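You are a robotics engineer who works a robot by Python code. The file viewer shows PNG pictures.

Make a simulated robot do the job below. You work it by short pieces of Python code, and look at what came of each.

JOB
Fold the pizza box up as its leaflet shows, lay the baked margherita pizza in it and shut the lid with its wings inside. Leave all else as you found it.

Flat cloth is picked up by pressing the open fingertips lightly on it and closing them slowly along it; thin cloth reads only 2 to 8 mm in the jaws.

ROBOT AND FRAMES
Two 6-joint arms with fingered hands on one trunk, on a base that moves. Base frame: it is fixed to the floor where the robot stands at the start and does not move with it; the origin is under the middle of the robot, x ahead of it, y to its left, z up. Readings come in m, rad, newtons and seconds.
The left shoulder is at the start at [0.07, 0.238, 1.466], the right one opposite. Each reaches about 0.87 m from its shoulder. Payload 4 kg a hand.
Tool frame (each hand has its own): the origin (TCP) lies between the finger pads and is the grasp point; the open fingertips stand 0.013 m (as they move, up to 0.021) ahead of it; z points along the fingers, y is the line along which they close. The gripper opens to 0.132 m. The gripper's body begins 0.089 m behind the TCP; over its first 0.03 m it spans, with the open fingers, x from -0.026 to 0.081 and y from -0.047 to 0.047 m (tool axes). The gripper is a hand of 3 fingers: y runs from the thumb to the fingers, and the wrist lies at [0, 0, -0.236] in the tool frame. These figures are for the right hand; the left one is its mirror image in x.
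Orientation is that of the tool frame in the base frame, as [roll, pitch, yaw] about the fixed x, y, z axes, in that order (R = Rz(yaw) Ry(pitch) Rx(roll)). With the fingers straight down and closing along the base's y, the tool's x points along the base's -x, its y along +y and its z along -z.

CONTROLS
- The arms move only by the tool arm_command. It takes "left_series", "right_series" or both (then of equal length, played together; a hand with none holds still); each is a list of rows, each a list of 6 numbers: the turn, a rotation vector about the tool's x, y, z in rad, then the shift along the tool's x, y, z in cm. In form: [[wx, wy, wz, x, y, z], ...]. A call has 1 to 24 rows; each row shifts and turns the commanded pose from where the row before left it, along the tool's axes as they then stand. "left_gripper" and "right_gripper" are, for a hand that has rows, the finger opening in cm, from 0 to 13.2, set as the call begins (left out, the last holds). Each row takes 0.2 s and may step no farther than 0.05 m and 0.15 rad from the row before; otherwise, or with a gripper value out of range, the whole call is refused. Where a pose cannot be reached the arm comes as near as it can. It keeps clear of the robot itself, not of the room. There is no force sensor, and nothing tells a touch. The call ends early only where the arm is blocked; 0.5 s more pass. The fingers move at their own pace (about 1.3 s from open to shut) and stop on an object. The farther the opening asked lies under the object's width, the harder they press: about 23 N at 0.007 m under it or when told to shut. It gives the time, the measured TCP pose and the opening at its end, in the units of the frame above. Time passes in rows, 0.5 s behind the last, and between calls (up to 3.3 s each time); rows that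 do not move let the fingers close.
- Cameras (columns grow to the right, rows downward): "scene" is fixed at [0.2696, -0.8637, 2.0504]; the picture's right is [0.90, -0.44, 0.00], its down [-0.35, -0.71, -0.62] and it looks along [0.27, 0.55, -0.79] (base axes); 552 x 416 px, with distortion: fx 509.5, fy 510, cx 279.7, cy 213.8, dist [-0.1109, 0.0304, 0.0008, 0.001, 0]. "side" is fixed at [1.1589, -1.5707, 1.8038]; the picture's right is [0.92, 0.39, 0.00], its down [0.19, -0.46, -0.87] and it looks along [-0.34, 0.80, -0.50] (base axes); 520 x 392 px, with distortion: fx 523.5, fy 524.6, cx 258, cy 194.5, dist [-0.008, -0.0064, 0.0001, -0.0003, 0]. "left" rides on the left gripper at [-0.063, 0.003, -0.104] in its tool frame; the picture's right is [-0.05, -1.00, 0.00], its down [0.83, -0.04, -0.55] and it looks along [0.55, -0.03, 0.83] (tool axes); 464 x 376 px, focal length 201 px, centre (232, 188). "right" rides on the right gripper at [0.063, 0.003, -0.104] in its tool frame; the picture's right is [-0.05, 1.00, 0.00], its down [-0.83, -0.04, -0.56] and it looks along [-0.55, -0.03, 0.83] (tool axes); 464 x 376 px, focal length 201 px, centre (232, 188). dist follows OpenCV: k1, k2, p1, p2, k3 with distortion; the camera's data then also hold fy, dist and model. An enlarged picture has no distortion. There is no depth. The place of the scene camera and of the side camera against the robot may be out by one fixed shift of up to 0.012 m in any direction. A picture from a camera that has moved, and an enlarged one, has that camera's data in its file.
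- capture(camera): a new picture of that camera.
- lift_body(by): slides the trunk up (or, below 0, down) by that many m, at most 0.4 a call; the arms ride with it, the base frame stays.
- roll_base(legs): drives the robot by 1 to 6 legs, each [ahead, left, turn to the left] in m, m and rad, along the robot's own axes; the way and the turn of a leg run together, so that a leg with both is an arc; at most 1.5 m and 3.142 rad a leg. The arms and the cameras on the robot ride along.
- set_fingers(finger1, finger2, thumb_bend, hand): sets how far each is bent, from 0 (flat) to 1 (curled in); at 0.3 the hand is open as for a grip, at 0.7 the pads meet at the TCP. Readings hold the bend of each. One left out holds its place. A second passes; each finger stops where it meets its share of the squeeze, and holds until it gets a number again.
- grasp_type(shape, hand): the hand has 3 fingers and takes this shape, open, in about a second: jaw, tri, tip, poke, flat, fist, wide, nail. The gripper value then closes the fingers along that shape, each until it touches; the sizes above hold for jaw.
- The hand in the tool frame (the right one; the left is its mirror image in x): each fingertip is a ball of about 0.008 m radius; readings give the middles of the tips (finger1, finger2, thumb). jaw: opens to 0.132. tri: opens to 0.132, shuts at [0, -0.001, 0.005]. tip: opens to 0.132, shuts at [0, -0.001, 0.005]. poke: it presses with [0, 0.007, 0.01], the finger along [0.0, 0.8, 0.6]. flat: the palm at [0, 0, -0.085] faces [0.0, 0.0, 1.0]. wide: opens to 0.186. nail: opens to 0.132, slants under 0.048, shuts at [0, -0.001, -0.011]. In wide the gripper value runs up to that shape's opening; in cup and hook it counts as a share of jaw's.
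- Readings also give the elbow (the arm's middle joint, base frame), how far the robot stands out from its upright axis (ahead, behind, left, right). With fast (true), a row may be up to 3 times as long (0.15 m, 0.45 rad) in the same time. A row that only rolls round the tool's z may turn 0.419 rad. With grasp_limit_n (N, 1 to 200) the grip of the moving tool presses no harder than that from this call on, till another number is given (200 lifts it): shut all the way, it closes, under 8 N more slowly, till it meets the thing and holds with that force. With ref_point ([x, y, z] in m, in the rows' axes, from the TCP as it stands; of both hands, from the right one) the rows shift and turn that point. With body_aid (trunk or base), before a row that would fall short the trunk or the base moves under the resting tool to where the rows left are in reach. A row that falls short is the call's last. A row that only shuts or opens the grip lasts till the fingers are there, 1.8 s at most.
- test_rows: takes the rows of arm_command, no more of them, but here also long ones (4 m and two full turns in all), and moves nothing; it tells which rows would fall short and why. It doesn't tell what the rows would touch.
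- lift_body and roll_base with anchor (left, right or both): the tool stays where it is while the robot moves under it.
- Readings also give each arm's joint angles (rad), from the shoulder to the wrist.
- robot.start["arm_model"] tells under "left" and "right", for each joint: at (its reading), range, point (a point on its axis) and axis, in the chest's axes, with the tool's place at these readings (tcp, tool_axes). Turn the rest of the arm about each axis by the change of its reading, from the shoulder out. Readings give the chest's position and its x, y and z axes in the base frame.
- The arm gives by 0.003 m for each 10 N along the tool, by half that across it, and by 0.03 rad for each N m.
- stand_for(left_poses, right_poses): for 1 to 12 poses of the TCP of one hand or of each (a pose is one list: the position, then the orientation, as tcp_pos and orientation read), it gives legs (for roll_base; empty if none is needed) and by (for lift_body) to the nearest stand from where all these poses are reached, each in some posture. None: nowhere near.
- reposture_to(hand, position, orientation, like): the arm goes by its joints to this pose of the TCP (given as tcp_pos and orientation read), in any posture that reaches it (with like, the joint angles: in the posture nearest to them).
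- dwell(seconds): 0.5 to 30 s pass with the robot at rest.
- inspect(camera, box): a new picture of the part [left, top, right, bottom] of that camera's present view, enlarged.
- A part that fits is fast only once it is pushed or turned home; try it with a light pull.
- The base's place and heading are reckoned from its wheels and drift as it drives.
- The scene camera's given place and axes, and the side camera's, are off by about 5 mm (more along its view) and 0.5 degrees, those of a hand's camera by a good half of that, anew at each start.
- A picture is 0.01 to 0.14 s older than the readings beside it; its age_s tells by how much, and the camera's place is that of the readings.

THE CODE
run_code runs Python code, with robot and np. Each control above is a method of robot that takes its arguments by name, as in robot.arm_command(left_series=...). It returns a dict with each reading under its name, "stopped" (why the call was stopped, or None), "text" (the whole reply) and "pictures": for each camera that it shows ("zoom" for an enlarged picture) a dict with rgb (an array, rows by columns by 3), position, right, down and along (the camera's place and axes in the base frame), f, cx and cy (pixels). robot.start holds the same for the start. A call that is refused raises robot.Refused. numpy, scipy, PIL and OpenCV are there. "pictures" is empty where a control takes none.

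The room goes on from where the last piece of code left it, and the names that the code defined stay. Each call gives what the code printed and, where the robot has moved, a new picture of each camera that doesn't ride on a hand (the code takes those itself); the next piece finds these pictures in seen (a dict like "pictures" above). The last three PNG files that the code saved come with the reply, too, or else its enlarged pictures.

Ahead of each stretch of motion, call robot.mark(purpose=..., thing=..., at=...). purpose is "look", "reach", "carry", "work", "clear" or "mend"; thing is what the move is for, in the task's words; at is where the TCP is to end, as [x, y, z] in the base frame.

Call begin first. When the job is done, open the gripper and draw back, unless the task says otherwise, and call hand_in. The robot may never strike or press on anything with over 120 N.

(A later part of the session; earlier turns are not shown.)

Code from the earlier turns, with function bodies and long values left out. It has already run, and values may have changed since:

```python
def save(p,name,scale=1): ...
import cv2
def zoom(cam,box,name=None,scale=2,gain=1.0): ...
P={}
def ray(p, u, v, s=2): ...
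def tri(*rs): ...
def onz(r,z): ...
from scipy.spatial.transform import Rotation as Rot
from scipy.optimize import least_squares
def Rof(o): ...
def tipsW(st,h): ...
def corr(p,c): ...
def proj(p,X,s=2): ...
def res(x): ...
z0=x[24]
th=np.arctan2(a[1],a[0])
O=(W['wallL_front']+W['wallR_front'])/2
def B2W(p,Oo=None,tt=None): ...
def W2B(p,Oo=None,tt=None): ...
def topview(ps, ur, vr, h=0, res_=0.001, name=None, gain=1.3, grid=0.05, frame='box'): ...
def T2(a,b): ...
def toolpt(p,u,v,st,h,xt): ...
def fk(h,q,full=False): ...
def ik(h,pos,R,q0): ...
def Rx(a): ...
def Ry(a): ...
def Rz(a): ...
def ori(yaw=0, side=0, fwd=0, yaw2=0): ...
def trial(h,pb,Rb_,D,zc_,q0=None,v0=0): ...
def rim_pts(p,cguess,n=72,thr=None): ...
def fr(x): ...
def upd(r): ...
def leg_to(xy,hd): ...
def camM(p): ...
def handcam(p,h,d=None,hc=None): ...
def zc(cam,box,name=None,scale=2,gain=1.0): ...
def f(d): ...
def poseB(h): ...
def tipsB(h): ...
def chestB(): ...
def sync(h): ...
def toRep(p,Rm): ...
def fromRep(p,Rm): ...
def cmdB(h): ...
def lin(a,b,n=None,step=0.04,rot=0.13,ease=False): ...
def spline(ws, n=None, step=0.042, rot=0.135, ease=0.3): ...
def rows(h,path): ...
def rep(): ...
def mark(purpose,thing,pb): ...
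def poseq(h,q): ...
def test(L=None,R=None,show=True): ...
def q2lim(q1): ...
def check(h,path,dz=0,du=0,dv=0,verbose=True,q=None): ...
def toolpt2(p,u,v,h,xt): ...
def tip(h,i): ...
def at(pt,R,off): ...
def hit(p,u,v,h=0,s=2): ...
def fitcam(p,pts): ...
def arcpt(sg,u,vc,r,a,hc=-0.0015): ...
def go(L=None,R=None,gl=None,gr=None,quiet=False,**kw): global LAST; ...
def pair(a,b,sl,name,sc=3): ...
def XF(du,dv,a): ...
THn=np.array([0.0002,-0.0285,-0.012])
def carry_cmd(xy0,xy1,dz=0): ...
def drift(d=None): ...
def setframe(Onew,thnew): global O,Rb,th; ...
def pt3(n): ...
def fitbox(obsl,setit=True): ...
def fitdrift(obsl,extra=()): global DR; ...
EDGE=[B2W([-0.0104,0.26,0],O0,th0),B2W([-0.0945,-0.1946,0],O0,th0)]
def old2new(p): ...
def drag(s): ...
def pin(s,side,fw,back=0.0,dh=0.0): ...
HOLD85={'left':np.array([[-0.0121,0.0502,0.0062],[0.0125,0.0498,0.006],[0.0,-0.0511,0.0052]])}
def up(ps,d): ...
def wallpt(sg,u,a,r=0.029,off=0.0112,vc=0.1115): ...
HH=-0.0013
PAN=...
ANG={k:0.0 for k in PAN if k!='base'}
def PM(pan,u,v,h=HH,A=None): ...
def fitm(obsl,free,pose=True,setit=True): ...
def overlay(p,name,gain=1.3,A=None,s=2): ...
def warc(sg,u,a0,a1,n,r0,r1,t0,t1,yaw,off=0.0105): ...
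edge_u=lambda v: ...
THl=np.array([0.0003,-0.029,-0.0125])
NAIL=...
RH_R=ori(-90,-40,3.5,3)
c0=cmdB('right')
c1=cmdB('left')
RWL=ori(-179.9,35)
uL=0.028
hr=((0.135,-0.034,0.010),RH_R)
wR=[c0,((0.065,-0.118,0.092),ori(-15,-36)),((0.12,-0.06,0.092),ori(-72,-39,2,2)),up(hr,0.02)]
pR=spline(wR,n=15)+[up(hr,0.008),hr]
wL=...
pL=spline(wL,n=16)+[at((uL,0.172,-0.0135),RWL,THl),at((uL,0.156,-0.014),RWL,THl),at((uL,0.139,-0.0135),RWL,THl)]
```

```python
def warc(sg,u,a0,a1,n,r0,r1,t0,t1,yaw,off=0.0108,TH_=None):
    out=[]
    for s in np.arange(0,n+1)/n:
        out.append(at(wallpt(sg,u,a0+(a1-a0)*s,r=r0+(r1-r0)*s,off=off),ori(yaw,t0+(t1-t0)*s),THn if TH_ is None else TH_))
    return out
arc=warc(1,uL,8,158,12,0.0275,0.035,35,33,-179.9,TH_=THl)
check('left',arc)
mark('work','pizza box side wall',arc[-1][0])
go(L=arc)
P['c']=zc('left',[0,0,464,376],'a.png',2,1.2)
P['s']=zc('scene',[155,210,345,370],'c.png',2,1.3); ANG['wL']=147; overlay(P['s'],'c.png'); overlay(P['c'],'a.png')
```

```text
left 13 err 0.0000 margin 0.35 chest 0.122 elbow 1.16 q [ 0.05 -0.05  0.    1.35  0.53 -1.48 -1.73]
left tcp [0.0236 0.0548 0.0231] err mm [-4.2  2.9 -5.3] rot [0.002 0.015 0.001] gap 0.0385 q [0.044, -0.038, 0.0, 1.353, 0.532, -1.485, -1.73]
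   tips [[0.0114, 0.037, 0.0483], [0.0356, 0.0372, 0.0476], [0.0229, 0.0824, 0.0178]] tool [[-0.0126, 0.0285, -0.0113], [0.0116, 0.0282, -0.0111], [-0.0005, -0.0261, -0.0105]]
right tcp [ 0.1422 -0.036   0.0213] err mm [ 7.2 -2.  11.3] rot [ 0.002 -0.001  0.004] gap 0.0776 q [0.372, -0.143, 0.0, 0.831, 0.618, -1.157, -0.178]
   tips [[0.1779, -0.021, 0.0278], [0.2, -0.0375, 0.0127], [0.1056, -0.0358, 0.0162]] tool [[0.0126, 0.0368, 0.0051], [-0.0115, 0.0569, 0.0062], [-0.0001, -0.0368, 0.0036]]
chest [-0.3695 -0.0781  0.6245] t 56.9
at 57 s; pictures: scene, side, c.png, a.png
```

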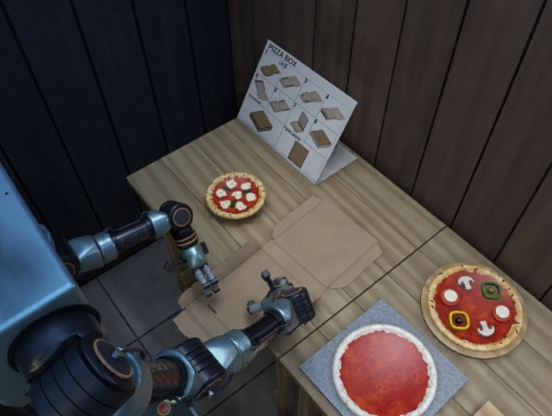

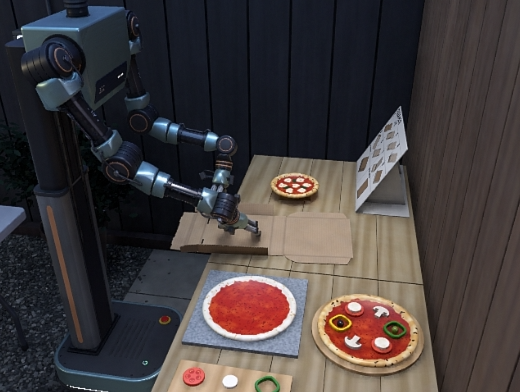

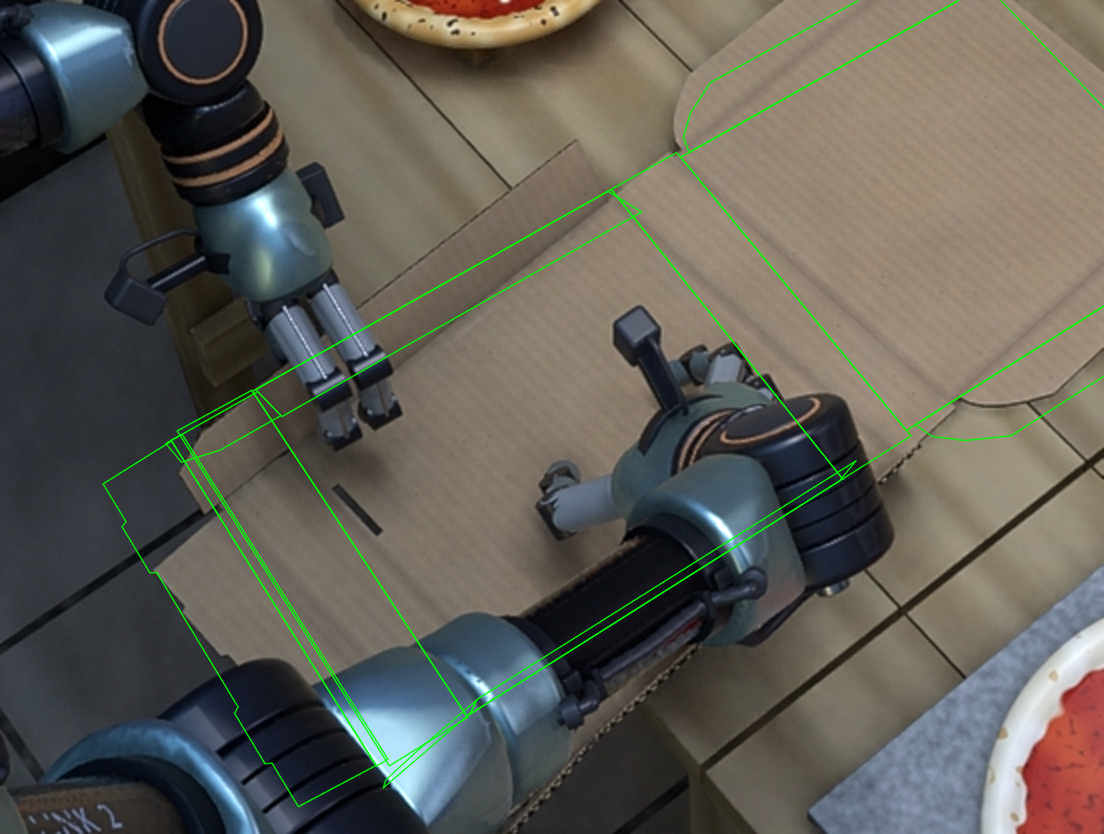

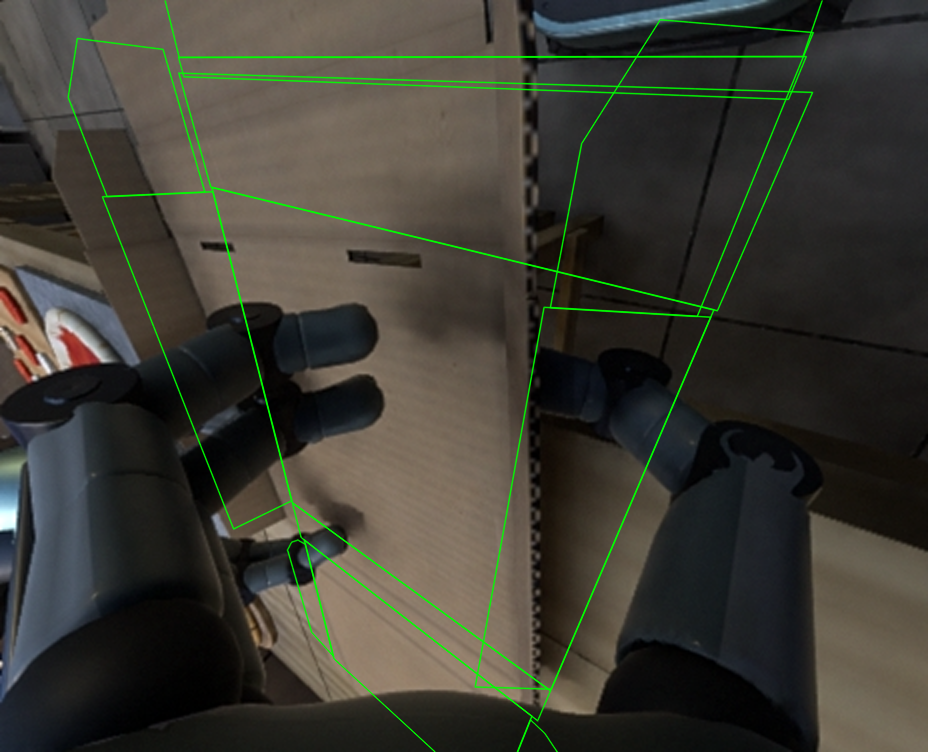

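```python
P['s']=zc('scene',[165,185,395,370],'a.png',2,1.3)
P['d']=zc('side',[160,190,365,285],'b.png',2,1.3)
P['a']=zc('right',[0,0,464,376],'c.png',2,1.2)
```

```text
at 57 s; pictures: a.png, b.png, c.png
```

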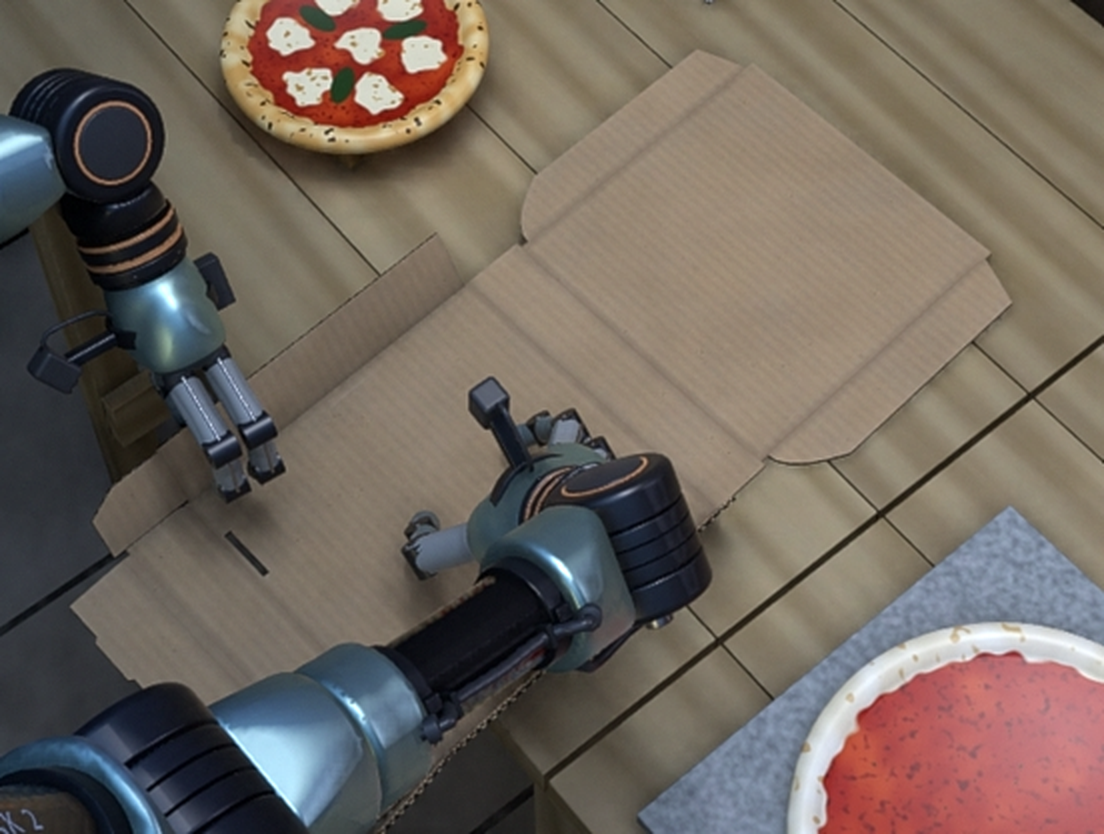

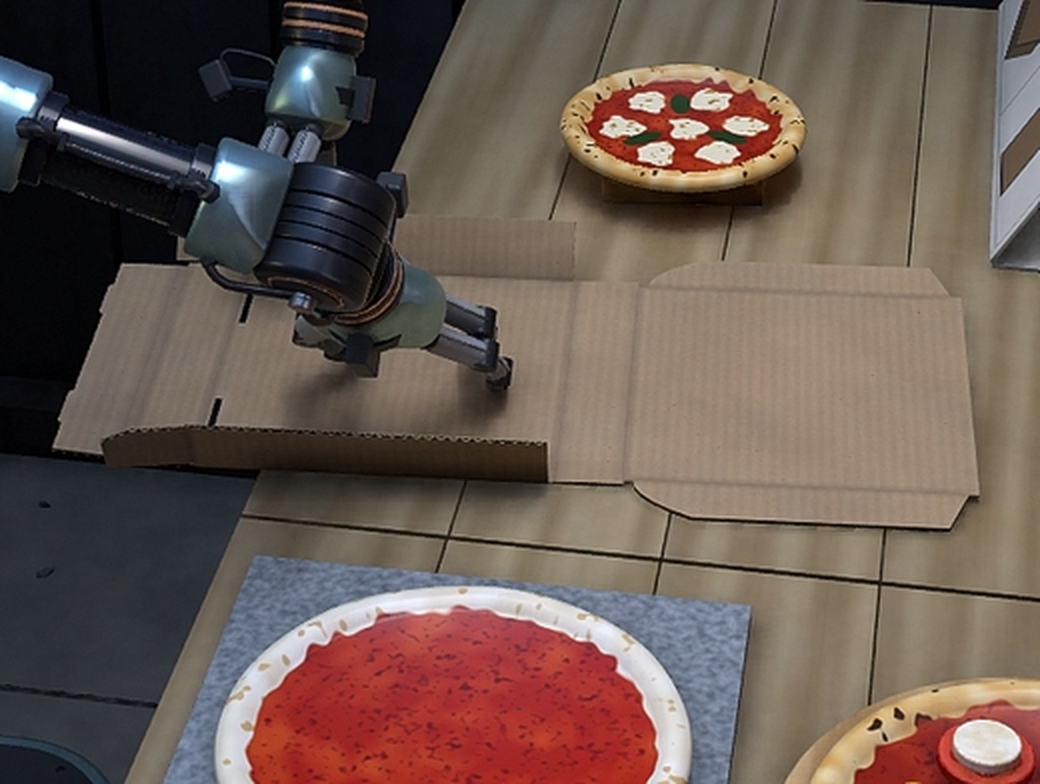

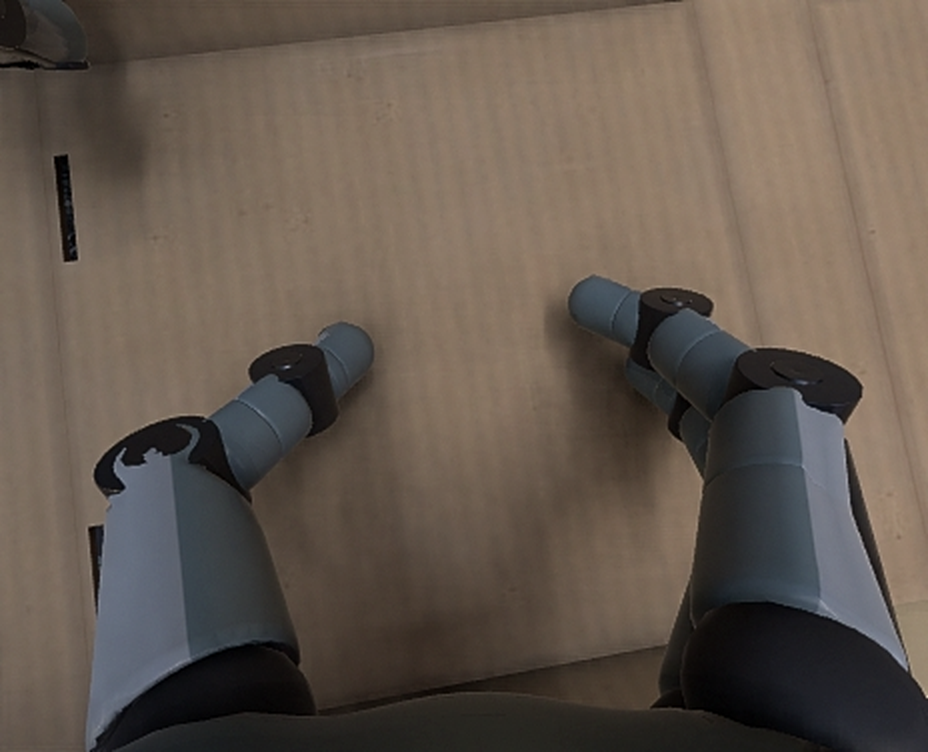

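```python
def fit6(obsl,free):
    def f(x):
        A=dict(ANG); A.update(zip(free,x[6:])); r=[]
        Rt=Rot.from_euler('xy',x[3:5],degrees=True).as_matrix()
        for p,m,u,v in obsl:
            X=pt3(m) if isinstance(m,str) else PM(*m,A=A)
            r+=list(proj(p,B2W(Rt@X+[0,0,x[5]],np.r_[x[:2],z0],x[2]))-[u,v])
        return np.array(r)
    s=least_squares(f,np.r_[O[:2],th,0,0,0,[ANG[k] for k in free]],x_scale=[0.001,0.001,0.005,0.3,0.3,0.001]+[1]*len(free))
    print('box moved',W2B(np.r_[s.x[:2],z0]),'%.2f'%np.degrees(s.x[2]-th),'roll,pitch,dz',s.x[3:6],{k:round(float(a),1) for k,a in zip(free,s.x[6:])},'res',np.round(s.fun,1))
    return s.x
ANG['wL']=60
x=fit6([(P['s'],'sLo',232,531),(P['s'],'sLi',269,572),(P['s'],'backL',521,244),(P['s'],('wL',0.2267,0.1542),436,234),(P['s'],('lid',0.4965,0.1077,0),753,63),(P['s'],('lid',0.4965,-0.1077,0),990,254),(P['s'],('f3',-0.0935,0.1056,0),71,606),
      (P['d'],'backL',638,282),(P['d'],'backR',627,482),(P['d'],('wL',0.2267,0.1542),575,222),(P['d'],('wR',0.2267,-0.1542),546,442),(P['d'],('lid',0.4965,-0.1077,0),978,495),(P['d'],('lid',0.4965,0.1077,0),961,298),(P['d'],('f3',-0.0935,0.1056,0),120,264),(P['d'],('f3',-0.0935,-0.1056,0),54,448),
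      (P['a'],'sLo',67,155),(P['a'],'sLi',78,261),(P['c'],'sLo',420,267),(P['c'],'sLi',348,261),(P['c'],'sRi',235,251),(P['c'],'sRo',201,249)],['wL','wR','bk','f1'])
setframe(np.r_[x[:2],z0],x[2]); ANG['wL']=x[6]; rep(); print([round(edge_u(v),4) for v in(-0.15,0,0.15,0.2)])
```

```text
box moved [ 0.0136 -0.05    0.    ] 9.52 roll,pitch,dz [ 2.4438 -0.1019  0.0067] {'wL': 50.9, 'wR': 72.0, 'bk': 0.3, 'f1': 0.5} res [-2.5  1.3 -0.3  1.4 -3.6  0.8 -0.4  0.3  0.1  1.   2.1  0.3 -1.2  3.2  0.6  0.5 -5.7  0.2 -0.9 -1.3 -1.4 -0.1  0.4 -0.5 -1.  -0.   0.8 -0.3 -3.3
 -1.1 -5.3  6.1 -8.   6.3  7.1  9.7  5.4  7.9  2.5  5.6  2.6  4. ]
left tcp [0.0272 0.1017 0.0231] err mm [-3.6  3.5 -5.3] rot [0.005 0.014 0.001] gap 0.0385 q [0.044, -0.038, 0.0, 1.353, 0.532, -1.485, -1.73]
   tips [[0.0123, 0.0862, 0.0483], [0.0361, 0.0824, 0.0476], [0.0311, 0.1291, 0.0178]] tool [[-0.0126, 0.0285, -0.0113], [0.0116, 0.0282, -0.0111], [-0.0005, -0.0261, -0.0105]]
right tcp [ 0.1292 -0.0074  0.0213] err mm [ 6.8 -3.1 11.3] rot [ 0.001 -0.002  0.004] gap 0.0776 q [0.372, -0.143, 0.0, 0.831, 0.618, -1.157, -0.178]
   tips [[0.1669, 0.0014, 0.0278], [0.1859, -0.0185, 0.0127], [0.0931, -0.0012, 0.0162]] tool [[0.0126, 0.0368, 0.0051], [-0.0115, 0.0569, 0.0062], [-0.0001, -0.0368, 0.0036]]
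chest [-0.3825  0.0356  0.6245] t 56.9
[np.float64(0.0412), np.float64(0.0537), np.float64(0.0662), np.float64(0.0703)]
at 57 s; pictures: none, as the robot has not moved
```

```python
uL=0.10
Rw=ori(-179.9,35)
c1=cmdB('left'); c0=cmdB('right')
rel=[at((0.033,0.138,0.022),ori(-185,34),THl),at(wallpt(1,0.036,42,r=0.034)+[0,0,0.002],ori(-183,35),THl),at(wallpt(1,0.06,40,r=0.034),Rw,THl),at(wallpt(1,0.088,40,r=0.033),Rw,THl)]
arc=warc(1,uL,44,98,5,0.033,0.034,35,35,-179.9,TH_=THl)
check('left',rel+arc)
hold=[c0,c0,(c0[0]+[0.002,0,-0.002],c0[1])]
mark('mend','pizza box side wall',arc[-1][0])
go(L=rel+arc,R=hold)
ANG['wL']=92
P['c']=zc('left',[0,0,464,376],'a.png',2,1.2)
P['s']=zc('scene',[165,185,395,370],'c.png',2,1.3); overlay(P['s'],'c.png'); overlay(P['c'],'a.png')
```

```text
left 10 err 0.0000 margin 0.36 chest 0.126 elbow 1.11 q [ 0.21 -0.04  0.    1.19  0.57 -1.38 -1.6 ]
left tcp [0.0991 0.0912 0.0397] err mm [-0.6  4.7 -1.8] rot [0.012 0.008 0.002] gap 0.0405 q [0.199, -0.035, 0.0, 1.204, 0.572, -1.393, -1.59]
   tips [[0.0868, 0.074, 0.0652], [0.111, 0.0742, 0.0647], [0.0997, 0.1232, 0.0324]] tool [[-0.0126, 0.0285, -0.0113], [0.0116, 0.0282, -0.0111], [0.0008, -0.0305, -0.012]]
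right tcp [ 0.1323 -0.0062  0.0159] err mm [ 7.9 -1.9  7.9] rot [ 0.001 -0.011 -0.004] gap 0.0778 q [0.38, -0.141, 0.0, 0.803, 0.627, -1.131, -0.19]
   tips [[0.1815, 0.0017, 0.0231], [0.1832, -0.019, 0.0075], [0.0897, 0.0017, 0.0099]] tool [[0.0128, 0.0483, 0.0059], [-0.013, 0.0513, 0.0049], [0.0003, -0.0436, 0.004]]
chest [-0.3818  0.0367  0.6245] t 59.4
at 60 s; pictures: scene, side, c.png, a.png
```

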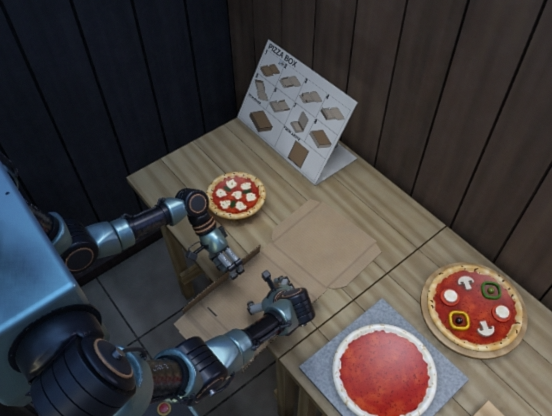

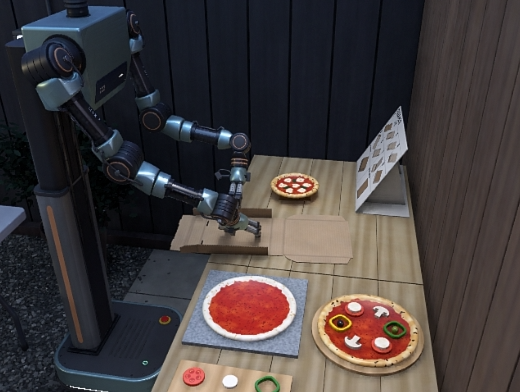

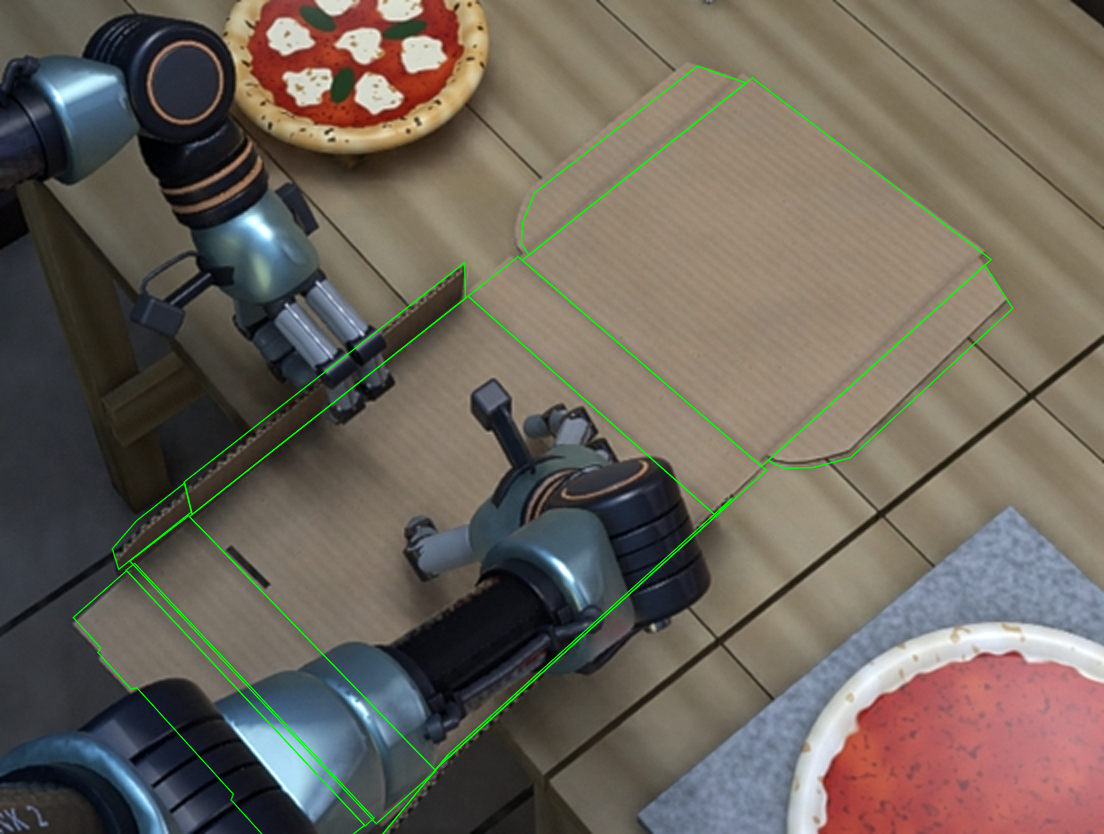

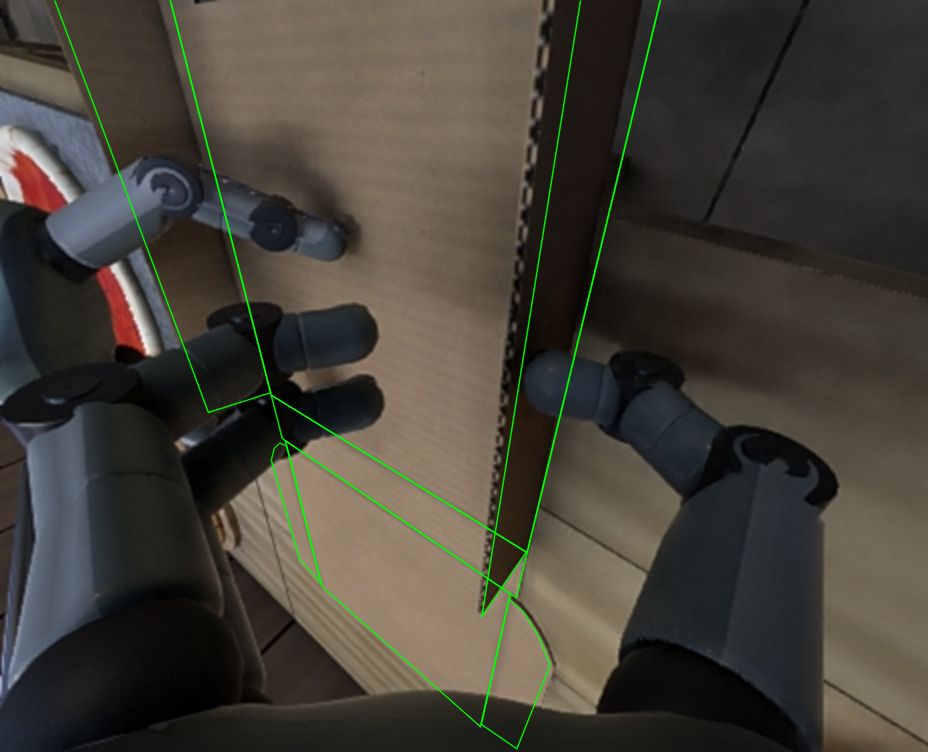

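```python
setframe(B2W([0,-0.002,0]),th+np.radians(0.5))
arc=warc(1,uL,110,165,4,0.034,0.036,35,33,-179.9,TH_=THl)
mark('work','pizza box side wall',arc[-1][0])
go(L=arc)
ANG['wL']=150
P['c']=zc('left',[0,0,464,376],'a.png',2,1.2)
P['s']=zc('scene',[165,185,395,370],'c.png',2,1.3)
```

```text
left tcp [0.0995 0.0591 0.0291] err mm [-0.2 10.7  4.1] rot [ 0.022 -0.007  0.003] gap 0.0407 q [0.213, -0.131, 0.0, 1.159, 0.433, -1.332, -1.564]
   tips [[0.0868, 0.0408, 0.0536], [0.111, 0.041, 0.0535], [0.0994, 0.0906, 0.027]] tool [[-0.0126, 0.0285, -0.0113], [0.0116, 0.0282, -0.0111], [0.0, -0.0279, -0.0147]]
right tcp [ 0.1316 -0.005   0.0176] err mm [ 7.3 -1.7  9.6] rot [-0.001 -0.01  -0.004] gap 0.0778 q [0.386, -0.141, 0.0, 0.792, 0.627, -1.127, -0.192]
   tips [[0.1809, 0.0024, 0.0247], [0.1834, -0.0175, 0.0101], [0.0891, 0.0032, 0.0117]] tool [[0.0128, 0.0483, 0.0059], [-0.0117, 0.0522, 0.0049], [0.0003, -0.0436, 0.004]]
chest [-0.3841  0.0438  0.6257] t 61.5
at 62 s; pictures: scene, side, a.png, c.png
```

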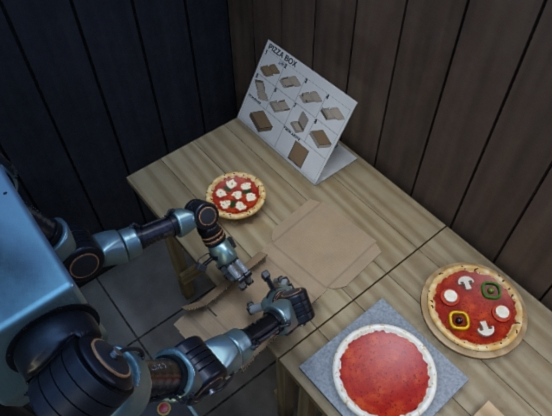

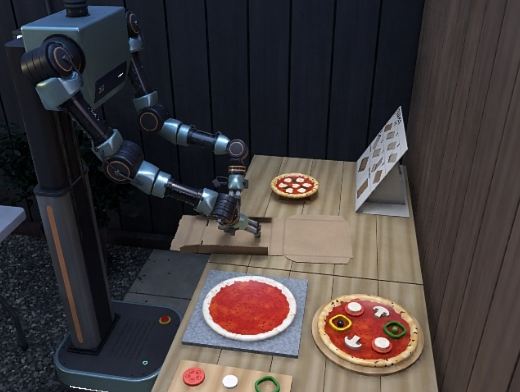

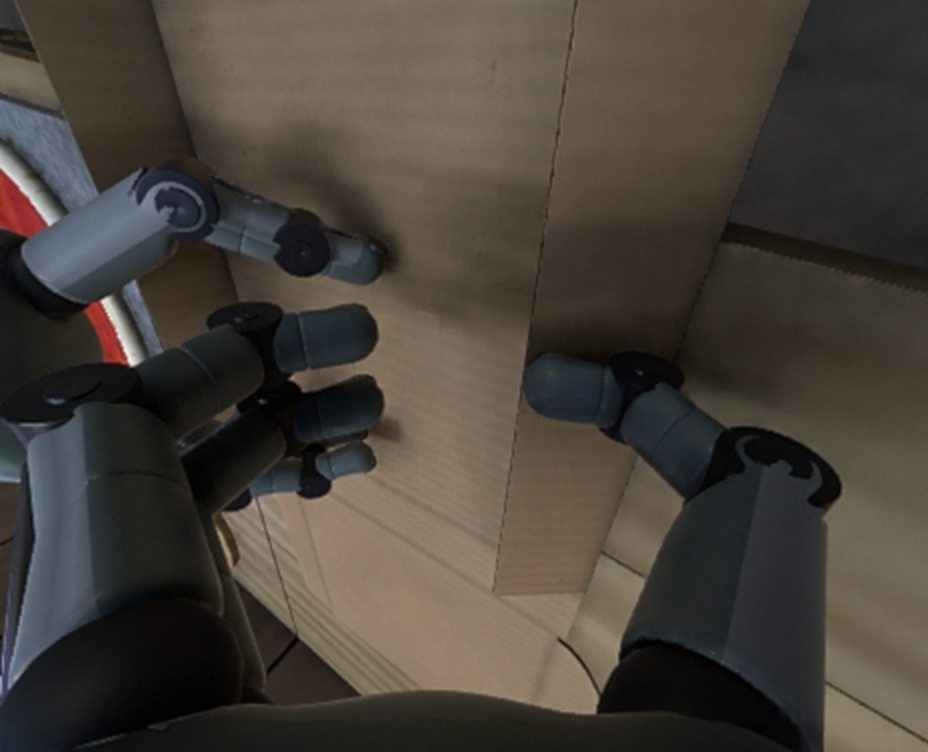

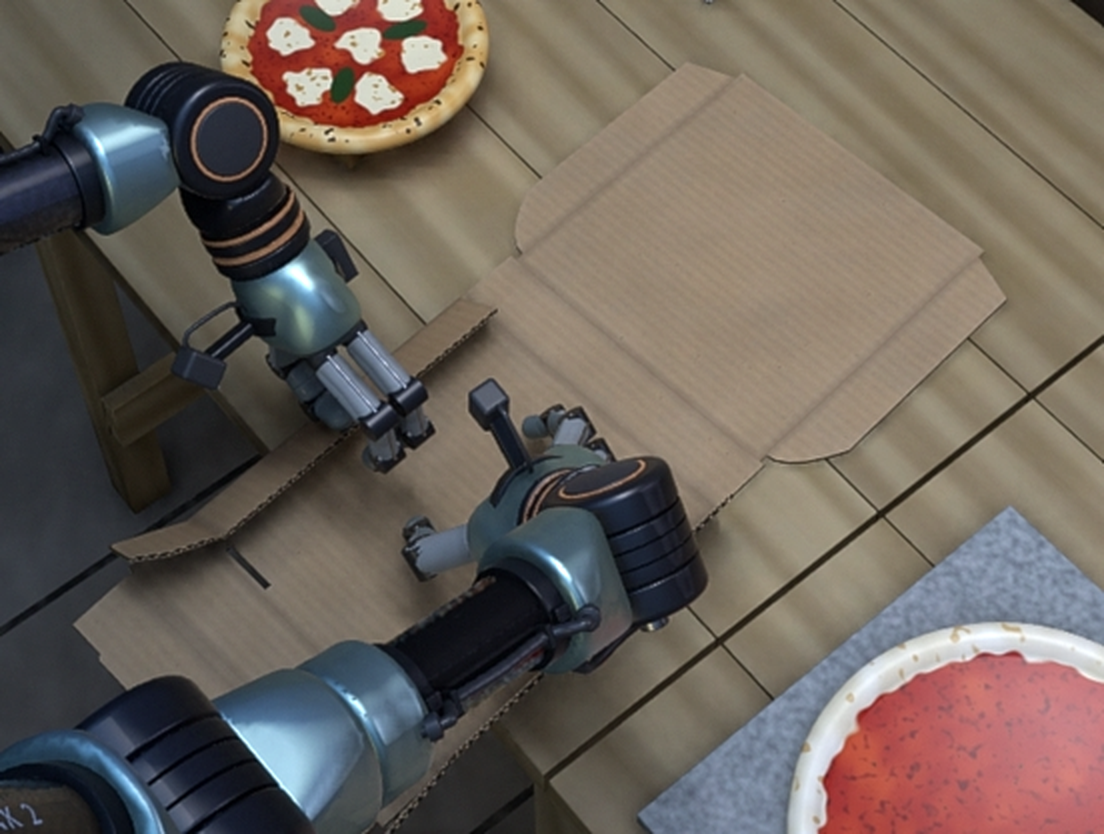

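```python
fitm([(P['s'],('wL',0.2267,0.1542),496,311),(P['s'],('wL',0,0.1542),230,535),(P['s'],('eL',-0.0553,0.115),112,547),(P['c'],('wL',0.2267,0.1542,-0.0026),494,595),(P['s'],'lidL',742,73),(P['s'],'lidR',981,250),(P['s'],'sLi',271,585),(P['s'],'backL',513,256),(P['s'],'wingR_far',1006,298)],['wL','eL'])
tg=at((0.0,0.160,0.030),ori(-179.9,30),THl)
pL=spline([cmdB('left'),at((uL,0.100,0.036),ori(-179.9,34),THl),at((uL-0.002,0.125,0.037),ori(-179.9,34),THl),at((0.085,0.147,0.034),ori(-179.9,33),THl),tg],n=7)
check('left',pL)
mark('reach','pizza box ear',tg[0])
go(L=pL)
P['c']=zc('left',[0,0,464,376],'a.png',2,1.2)
P['s']=zc('scene',[165,225,305,335],'c.png',2,1.3)
```

```text
box moved [ 0.0001 -0.0013  0.    ] 0.74 {'wL': 146.2, 'eL': -24.2} res [ 1.8 -0.4 -5.   3.6 -0.7  0.1  0.6  0.4 -0.4 -1.   3.5 -0.6  1.4 -0.7 -0.8 -1.2  1.  -0.6]
left 7 err 0.0000 margin 0.29 chest 0.057 elbow 1.17 q [-0.13 -0.03  0.    1.59  0.5  -1.43 -1.55]
left tcp [-0.0019  0.126   0.0339] err mm [-1.6 -2.6  0.2] rot [0.005 0.    0.003] gap 0.0395 q [-0.152, -0.021, 0.0, 1.614, 0.501, -1.433, -1.543]
   tips [[-0.0144, 0.1068, 0.0579], [0.0098, 0.1071, 0.0575], [-0.0027, 0.157, 0.0304]] tool [[-0.0126, 0.0285, -0.0113], [0.0116, 0.0282, -0.0111], [-0.0007, -0.0287, -0.0123]]
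right tcp [ 0.1321 -0.0054  0.0177] err mm [ 7.8 -1.7  9.7] rot [ 0.004 -0.012 -0.004] gap 0.0814 q [0.384, -0.143, 0.0, 0.794, 0.63, -1.127, -0.192]
   tips [[0.1814, 0.0013, 0.025], [0.182, -0.0186, 0.01], [0.0883, 0.0038, 0.0117]] tool [[0.0128, 0.0483, 0.0059], [-0.012, 0.0506, 0.0048], [0.0005, -0.0449, 0.0041]]
chest [-0.3828  0.0465  0.6243] t 63.3
at 63 s; pictures: scene, side, a.png, c.png
```

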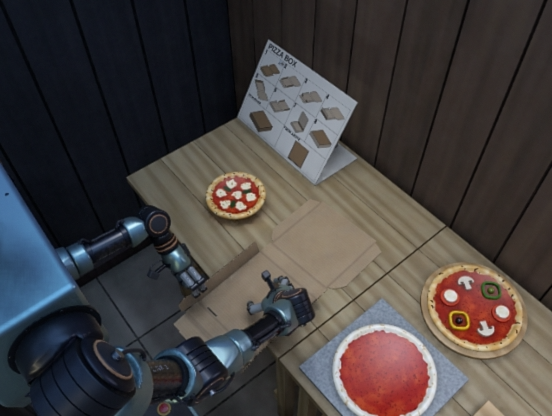

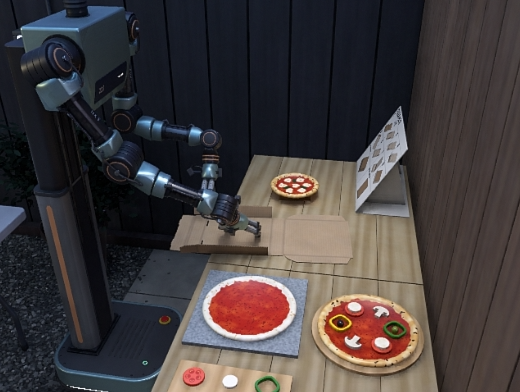

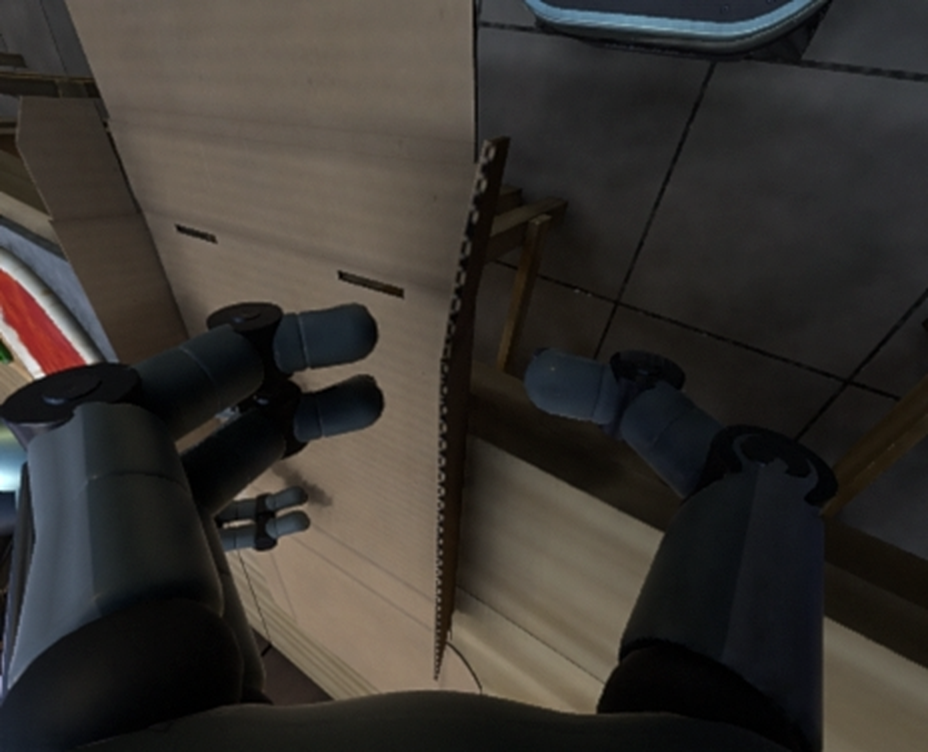

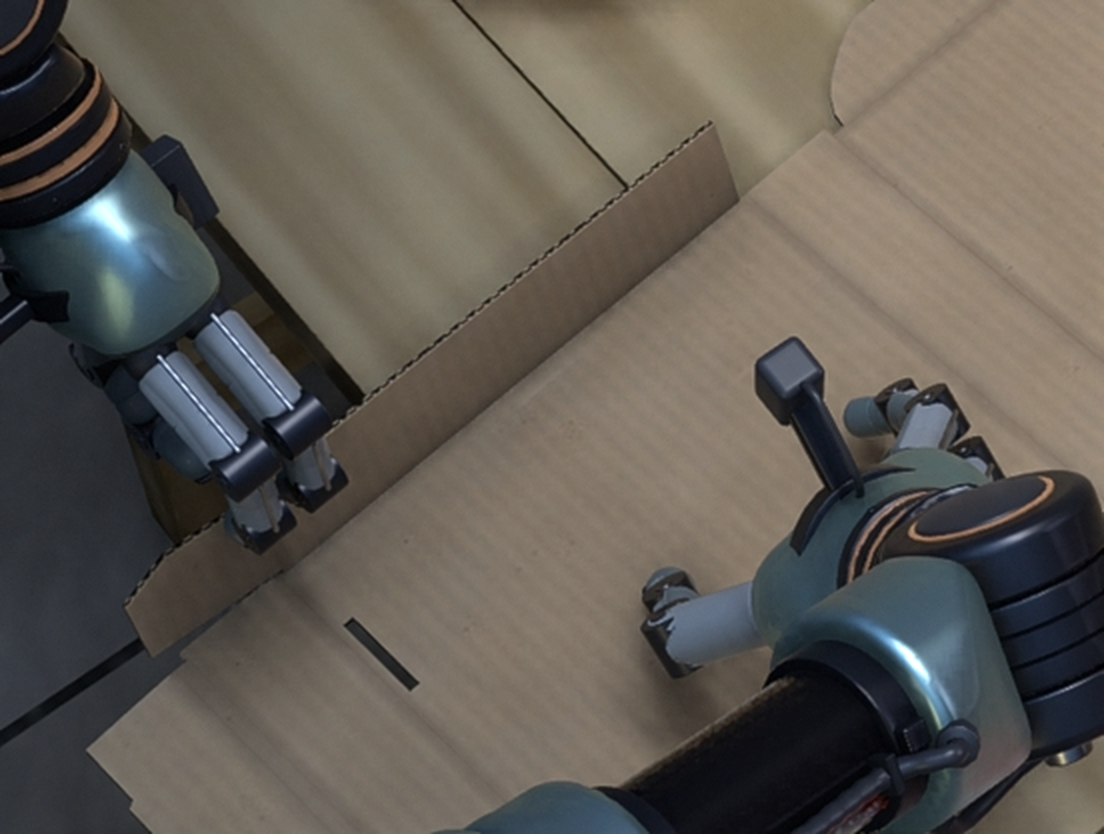

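```python
ANG['wL']=74; ANG['eL']=-12; ANG['f1']=0.5
fitm([(P['s'],('wL',0.2267,0.1542),711,121),(P['s'],('eL',-0.0553,0.1429),124,604),(P['s'],('eL',-0.0553,0.115),152,656),(P['s'],'sLo',354,617),(P['s'],'sLi',419,684),(P['s'],'backL',823,128),(P['s'],('f3',-0.0935,0.1056,0),87,750),(P['c'],('wL',0.2267,0.1542),436,680),(P['c'],('eL',-0.0553,0.1429),490,142)],['wL','eL','f1'])
sync('left')
def earpath(sg,angs,wall):
    pan,wp=('eL','wL') if sg>0 else ('eR','wR'); out=[]
    for a in angs:
        A=dict(ANG); A[pan]=a; A[wp]=wall-6*max(0,(a-90)/65); s=np.clip((a+10)/140,0,1)
        p=PM(pan,-(0.036+0.005*s),sg*(0.1115+0.0215),-0.0026-0.0095,A)
        yaw=(-179.9+95*s) if sg>0 else -95*s
        R=ori(yaw,sg*(29-6*s),14*s)
        out.append(at(p,R,THl if sg>0 else THn))
    return out
ep=earpath(1,np.linspace(-8,160,14),74)
pre=[at((-0.028,0.152,0.022),ori(-179.9,29),THl)]
check('left',pre+ep); test(L=pre+ep)
for p_,R_ in pre+ep: print(np.round((p_+NAIL['left']@R_.T).ravel(),3))
```

```text
box moved [-0.0009  0.0007  0.    ] 0.12 {'wL': 74.4, 'eL': -6.6, 'f1': 2.0} res [-0.8  2.6  1.1  6.3 -1.4  3.  -2.3  0.6 -0.  -0.8 -1.1 -0.6 -1.   0.3 -1.1  1.1  2.1  6.6]
left 15 err 0.0000 margin 0.13 chest -0.100 elbow 1.50 q [-0.08 -0.17  0.    1.5   0.23 -1.18  0.03]
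left hand would fall short: row 5, 6, 7, 8, 9, 10, 11, 12, 13, 14, 15 (row 5: the arm would meet the robot's body; short by 0.008 m and 0.14 rad; another posture of the arm reaches the last pose; with body_aid the robot looks for a place from which the rows are in reach)
[-0.041  0.101  0.047 -0.016  0.101  0.049 -0.028  0.152  0.022]
[-0.046  0.082  0.041 -0.021  0.082  0.042 -0.034  0.133  0.015]
[-0.04   0.073  0.043 -0.016  0.076  0.043 -0.037  0.125  0.017]
[-0.033  0.064  0.045 -0.01   0.071  0.043 -0.039  0.116  0.02 ]
[-0.024  0.057  0.047 -0.002  0.067  0.044 -0.038  0.108  0.022]
[-0.014  0.051  0.048  0.007  0.064  0.045 -0.035  0.1    0.024]
[-0.001  0.048  0.05   0.017  0.063  0.045 -0.03   0.092  0.027]
[ 0.012  0.046  0.05   0.028  0.064  0.045 -0.024  0.086  0.028]
[ 0.026  0.047  0.05   0.039  0.067  0.044 -0.016  0.081  0.03 ]
[ 0.04   0.051  0.05   0.05   0.072  0.043 -0.007  0.079  0.031]
[0.053 0.057 0.05  0.06  0.08  0.042 0.002 0.078 0.032]
[0.066 0.067 0.048 0.069 0.09  0.04  0.012 0.08  0.032]
[0.076 0.076 0.046 0.077 0.099 0.038 0.021 0.084 0.032]
[0.084 0.082 0.045 0.085 0.105 0.036 0.029 0.09  0.03 ]
[0.09  0.089 0.043 0.091 0.112 0.034 0.035 0.097 0.028]
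at 63 s; pictures: scene, side
```

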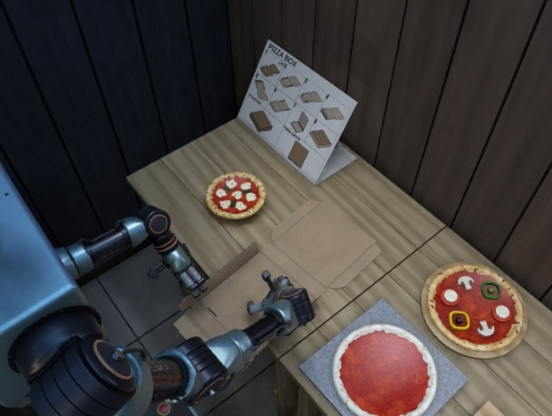

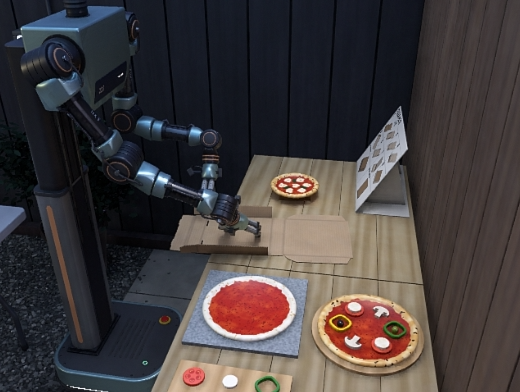

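```python
def hand_model(h,kind):
    m=-1 if h=='left' else 1
    if kind=='nail4': thb=[(-0.030,-0.088),(-0.060,-0.052),(-0.047,-0.0215),(-0.0287,-0.0125)]; fg=[(0.036,-0.092),(0.062,-0.0535),(0.048,-0.0224),(0.028,-0.0107)]
    elif kind=='hold': thb=[(-0.030,-0.088),(-0.058,-0.050),(-0.053,-0.0185),(-0.051,0.005)]; fg=[(0.036,-0.092),(0.0564,-0.051),(0.057,-0.018),(0.050,0.006)]
    else: thb,fg=kind
    S=[]
    def chain(nm,x,pts,r):
        for i,(a,b) in enumerate(zip(pts[:-1],pts[1:])):
            for t in np.linspace(0,1,5)[:-1]: S.append((nm+'.%d'%i,(x,a[0]+(b[0]-a[0])*t,a[1]+(b[1]-a[1])*t),r+(0.002 if t==0 else 0)))
        S.append((nm+'.tip',(x,)+tuple(pts[-1]),r))
    chain('th',0,thb,0.0095); chain('f1',m*0.012,fg,0.0085); chain('f2',-m*0.012,fg,0.0085)
    for y in(-0.02,0,0.02): S.append(('palm',(0,y,-0.115),0.03))
    S.append(('cam',(m*0.066,0.003,-0.11),0.019)); S.append(('blk',(-m*0.036,0,-0.105),0.014)); S.append(('wrist',(0,0,-0.17),0.036)); S.append(('wrist',(0,0,-0.236),0.05))
    return [s[0] for s in S],np.array([s[1] for s in S]),np.array([s[2] for s in S])
from matplotlib.path import Path as MPath
def pandist(pan,X,A):
    o=PM(pan,0,0,HH,A); eu=PM(pan,1,0,HH,A)-o; ev=PM(pan,0,1,HH,A)-o; n=np.cross(eu,ev)
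    q=np.c_[(X-o)@eu,(X-o)@ev]; hgt=(X-o)@n; ol=np.array(PAN[pan][3]); ins=MPath(ol).contains_points(q)
    a=ol; b=np.roll(ol,-1,0); d=b-a
    t=np.clip(((q[:,None]-a)*d).sum(-1)/(d*d).sum(-1),0,1); e=np.linalg.norm(q[:,None]-(a+t[...,None]*d),axis=-1).min(1)
    return np.sqrt(hgt**2+np.where(ins,0,e)**2)-0.0013
def clear(h,pose,kind,A=None,pans=None,lim=0.004):
    A=ANG if A is None else A; nm,C_,r=hand_model(h,kind); X=pose[0]+C_@pose[1].T; out={}
    for pan in (pans or PAN):
        d=pandist(pan,X,A)-r
        for i in np.where(d<lim)[0]:
            k=pan+':'+nm[i]; out[k]=round(min(out.get(k,9),d[i]*1000),1)
    return {k:float(v) for k,v in out.items()}
def handdist(pl_,kl,pr_,kr):
    n1,C1,r1=hand_model('left',kl); n2,C2,r2=hand_model('right',kr)
    X1=pl_[0]+C1@pl_[1].T; X2=pr_[0]+C2@pr_[1].T; D=np.linalg.norm(X1[:,None]-X2,axis=-1)-r1[:,None]-r2
    i,j=np.unravel_index(D.argmin(),D.shape); return round(float(D[i,j]),3),n1[i],n2[j]
def earpath(sg,angs,wall,yawE=62,side0=33,side1=40,fwd1=0):
    pan,wp=('eL','wL') if sg>0 else ('eR','wR'); out=[]; As=[]
    for a in angs:
        A=dict(ANG); A[pan]=a; A[wp]=wall-4*max(0,(a-90)/50); s=np.clip((a+10)/150,0,1)
        p=PM(pan,-(0.037+0.005*s),sg*(0.1115+0.0235),-0.0026-0.0095,A)
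        yaw=(-179.9+yawE*s) if sg>0 else -yawE*s
        R=ori(yaw,sg*np.interp(a,[-10,70,140],[side0,side1,side1-3]),fwd1*s)
        out.append(at(p,R,THl if sg>0 else THn)); As.append(A)
    return out,As
for yawE,side1,fwd1 in[(62,40,0),(80,38,0),(80,38,-10),(95,36,0)]:
    ep,As=earpath(1,np.linspace(-8,140,12),74,yawE,33,side1,fwd1); print(yawE,side1,fwd1,end=' '); check('left',ep)
    for i in(0,3,7,9,11): print('   ',round(As[i]['eL']),clear('left',ep[i],'nail4',As[i]),handdist(ep[i],'nail4',poseB('right'),'hold'))
```

```text
Traceback (most recent call last):
  File "code73", line 15, in <module>
    from matplotlib.path import Path as MPath
ModuleNotFoundError: No module named 'matplotlib'
at 63 s; pictures: none, as the robot has not moved
```

```python
def pandist(pan,X,A):
    o=PM(pan,0,0,HH,A); eu=PM(pan,1,0,HH,A)-o; ev=PM(pan,0,1,HH,A)-o; n=np.cross(eu,ev)
    q=np.c_[(X-o)@eu,(X-o)@ev]; hgt=(X-o)@n; ol=np.array(PAN[pan][3]); c=(ol*1000).astype(np.float32)
    sd=np.array([cv2.pointPolygonTest(c,(float(a*1000),float(b*1000)),True) for a,b in q])/1000
    return np.sqrt(hgt**2+np.minimum(sd,0)**2)-0.0013
def clear(h,pose,kind,A=None,pans=None,lim=0.004):
    A=ANG if A is None else A; nm,C_,r=hand_model(h,kind); X=pose[0]+C_@pose[1].T; out={}
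    for pan in (pans or PAN):
        d=pandist(pan,X,A)-r
        for i in np.where(d<lim)[0]:
            k=pan+':'+nm[i]; out[k]=round(min(out.get(k,9),d[i]*1000),1)
    return {k:float(v) for k,v in out.items()}
def handdist(pl_,kl,pr_,kr):
    n1,C1,r1=hand_model('left',kl); n2,C2,r2=hand_model('right',kr)
    X1=pl_[0]+C1@pl_[1].T; X2=pr_[0]+C2@pr_[1].T; D=np.linalg.norm(X1[:,None]-X2,axis=-1)-r1[:,None]-r2
    i,j=np.unravel_index(D.argmin(),D.shape); return round(float(D[i,j]),3),n1[i],n2[j]
def earpath(sg,angs,wall,yawE=62,side0=33,side1=40,fwd1=0):
    pan,wp=('eL','wL') if sg>0 else ('eR','wR'); out=[]; As=[]
    for a in angs:
        A=dict(ANG); A[pan]=a; A[wp]=wall-4*max(0,(a-90)/50); s=np.clip((a+10)/150,0,1)
        p=PM(pan,-(0.037+0.005*s),sg*(0.1115+0.0235),-0.0026-0.0095,A)
        yaw=(-179.9+yawE*s) if sg>0 else -yawE*s
        R=ori(yaw,sg*np.interp(a,[-10,70,140],[side0,side1,side1-3]),fwd1*s)
        out.append(at(p,R,THl if sg>0 else THn)); As.append(A)
    return out,As
for yawE,side1,fwd1 in[(62,40,0),(80,38,0),(80,38,-10),(95,36,0)]:
    ep,As=earpath(1,np.linspace(-8,140,12),74,yawE,33,side1,fwd1); print(yawE,side1,fwd1,end=' '); check('left',ep)
    for i in(0,3,7,9,11): print('   ',round(As[i]['eL']),clear('left',ep[i],'nail4',As[i]),handdist(ep[i],'nail4',poseB('right'),'hold'))
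```

```text
62 40 0 left 12 err 0.0000 margin 0.28 chest 0.045 elbow 1.34 q [ 0.04 -0.09  0.    1.34  0.57 -1.36 -0.51]
    -8 {'eL:th.tip': -0.3} (0.115, 'f2.2', 'th.2')
    32 {'eL:th.tip': -0.2} (0.093, 'f2.2', 'th.1')
    86 {'eL:th.2': 3.2, 'eL:th.tip': 0.0} (0.058, 'f2.2', 'th.2')
    113 {'eL:th.2': 2.0, 'eL:th.tip': 0.1} (0.051, 'f1.2', 'th.2')
    140 {'eL:th.1': 0.6, 'eL:th.2': 0.3, 'eL:th.tip': 0.2} (0.051, 'f1.tip', 'th.2')
80 38 0 left 12 err 0.0000 margin 0.27 chest 0.038 elbow 1.32 q [ 0.05 -0.09  0.    1.32  0.53 -1.35 -0.19]
    -8 {'eL:th.tip': -0.3} (0.115, 'f2.2', 'th.2')
    32 {'eL:th.tip': -0.2} (0.089, 'f2.2', 'th.2')
    86 {'eL:th.2': 3.7, 'eL:th.tip': -0.1} (0.057, 'f2.2', 'th.2')
    113 {'eL:th.2': 2.9, 'eL:th.tip': 0.0} (0.05, 'f1.2', 'th.2')
    140 {'eL:th.2': 2.0, 'eL:th.tip': 0.1} (0.054, 'f1.tip', 'th.tip')
80 38 -10 left 12 err 0.0000 margin 0.28 chest 0.051 elbow 1.16 q [ 0.17 -0.07  0.    1.16  0.56 -1.45 -0.11]
    -8 {'eL:th.tip': -0.3} (0.115, 'f2.2', 'th.2')
    32 {'eL:th.tip': -0.2} (0.087, 'f2.2', 'th.2')
    86 {'eL:th.2': 3.7, 'eL:th.tip': -0.1} (0.052, 'f1.2', 'th.2')
    113 {'eL:th.2': 2.8, 'eL:th.tip': -0.0} (0.045, 'f1.2', 'th.2')
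    140 {'eL:th.2': 1.9, 'eL:th.tip': 0.1} (0.05, 'f1.tip', 'th.tip')
95 36 0 left 12 err 0.0000 margin 0.26 chest 0.030 elbow 1.32 q [ 0.06 -0.09  0.    1.32  0.5  -1.35  0.08]
    -8 {'eL:th.tip': -0.3} (0.115, 'f2.2', 'th.2')
    32 {'eL:th.tip': -0.3} (0.086, 'f2.2', 'th.2')
    86 {'eL:th.tip': -0.1} (0.054, 'f1.2', 'th.2')
    113 {'eL:th.2': 3.4, 'eL:th.tip': -0.1} (0.051, 'f1.tip', 'th.tip')
    140 {'wL:f2.1': 1.2, 'wL:f2.2': 3.2, 'eL:th.2': 2.8, 'eL:th.tip': -0.0} (0.061, 'f1.tip', 'th.tip')
at 63 s; pictures: none, as the robot has not moved
```

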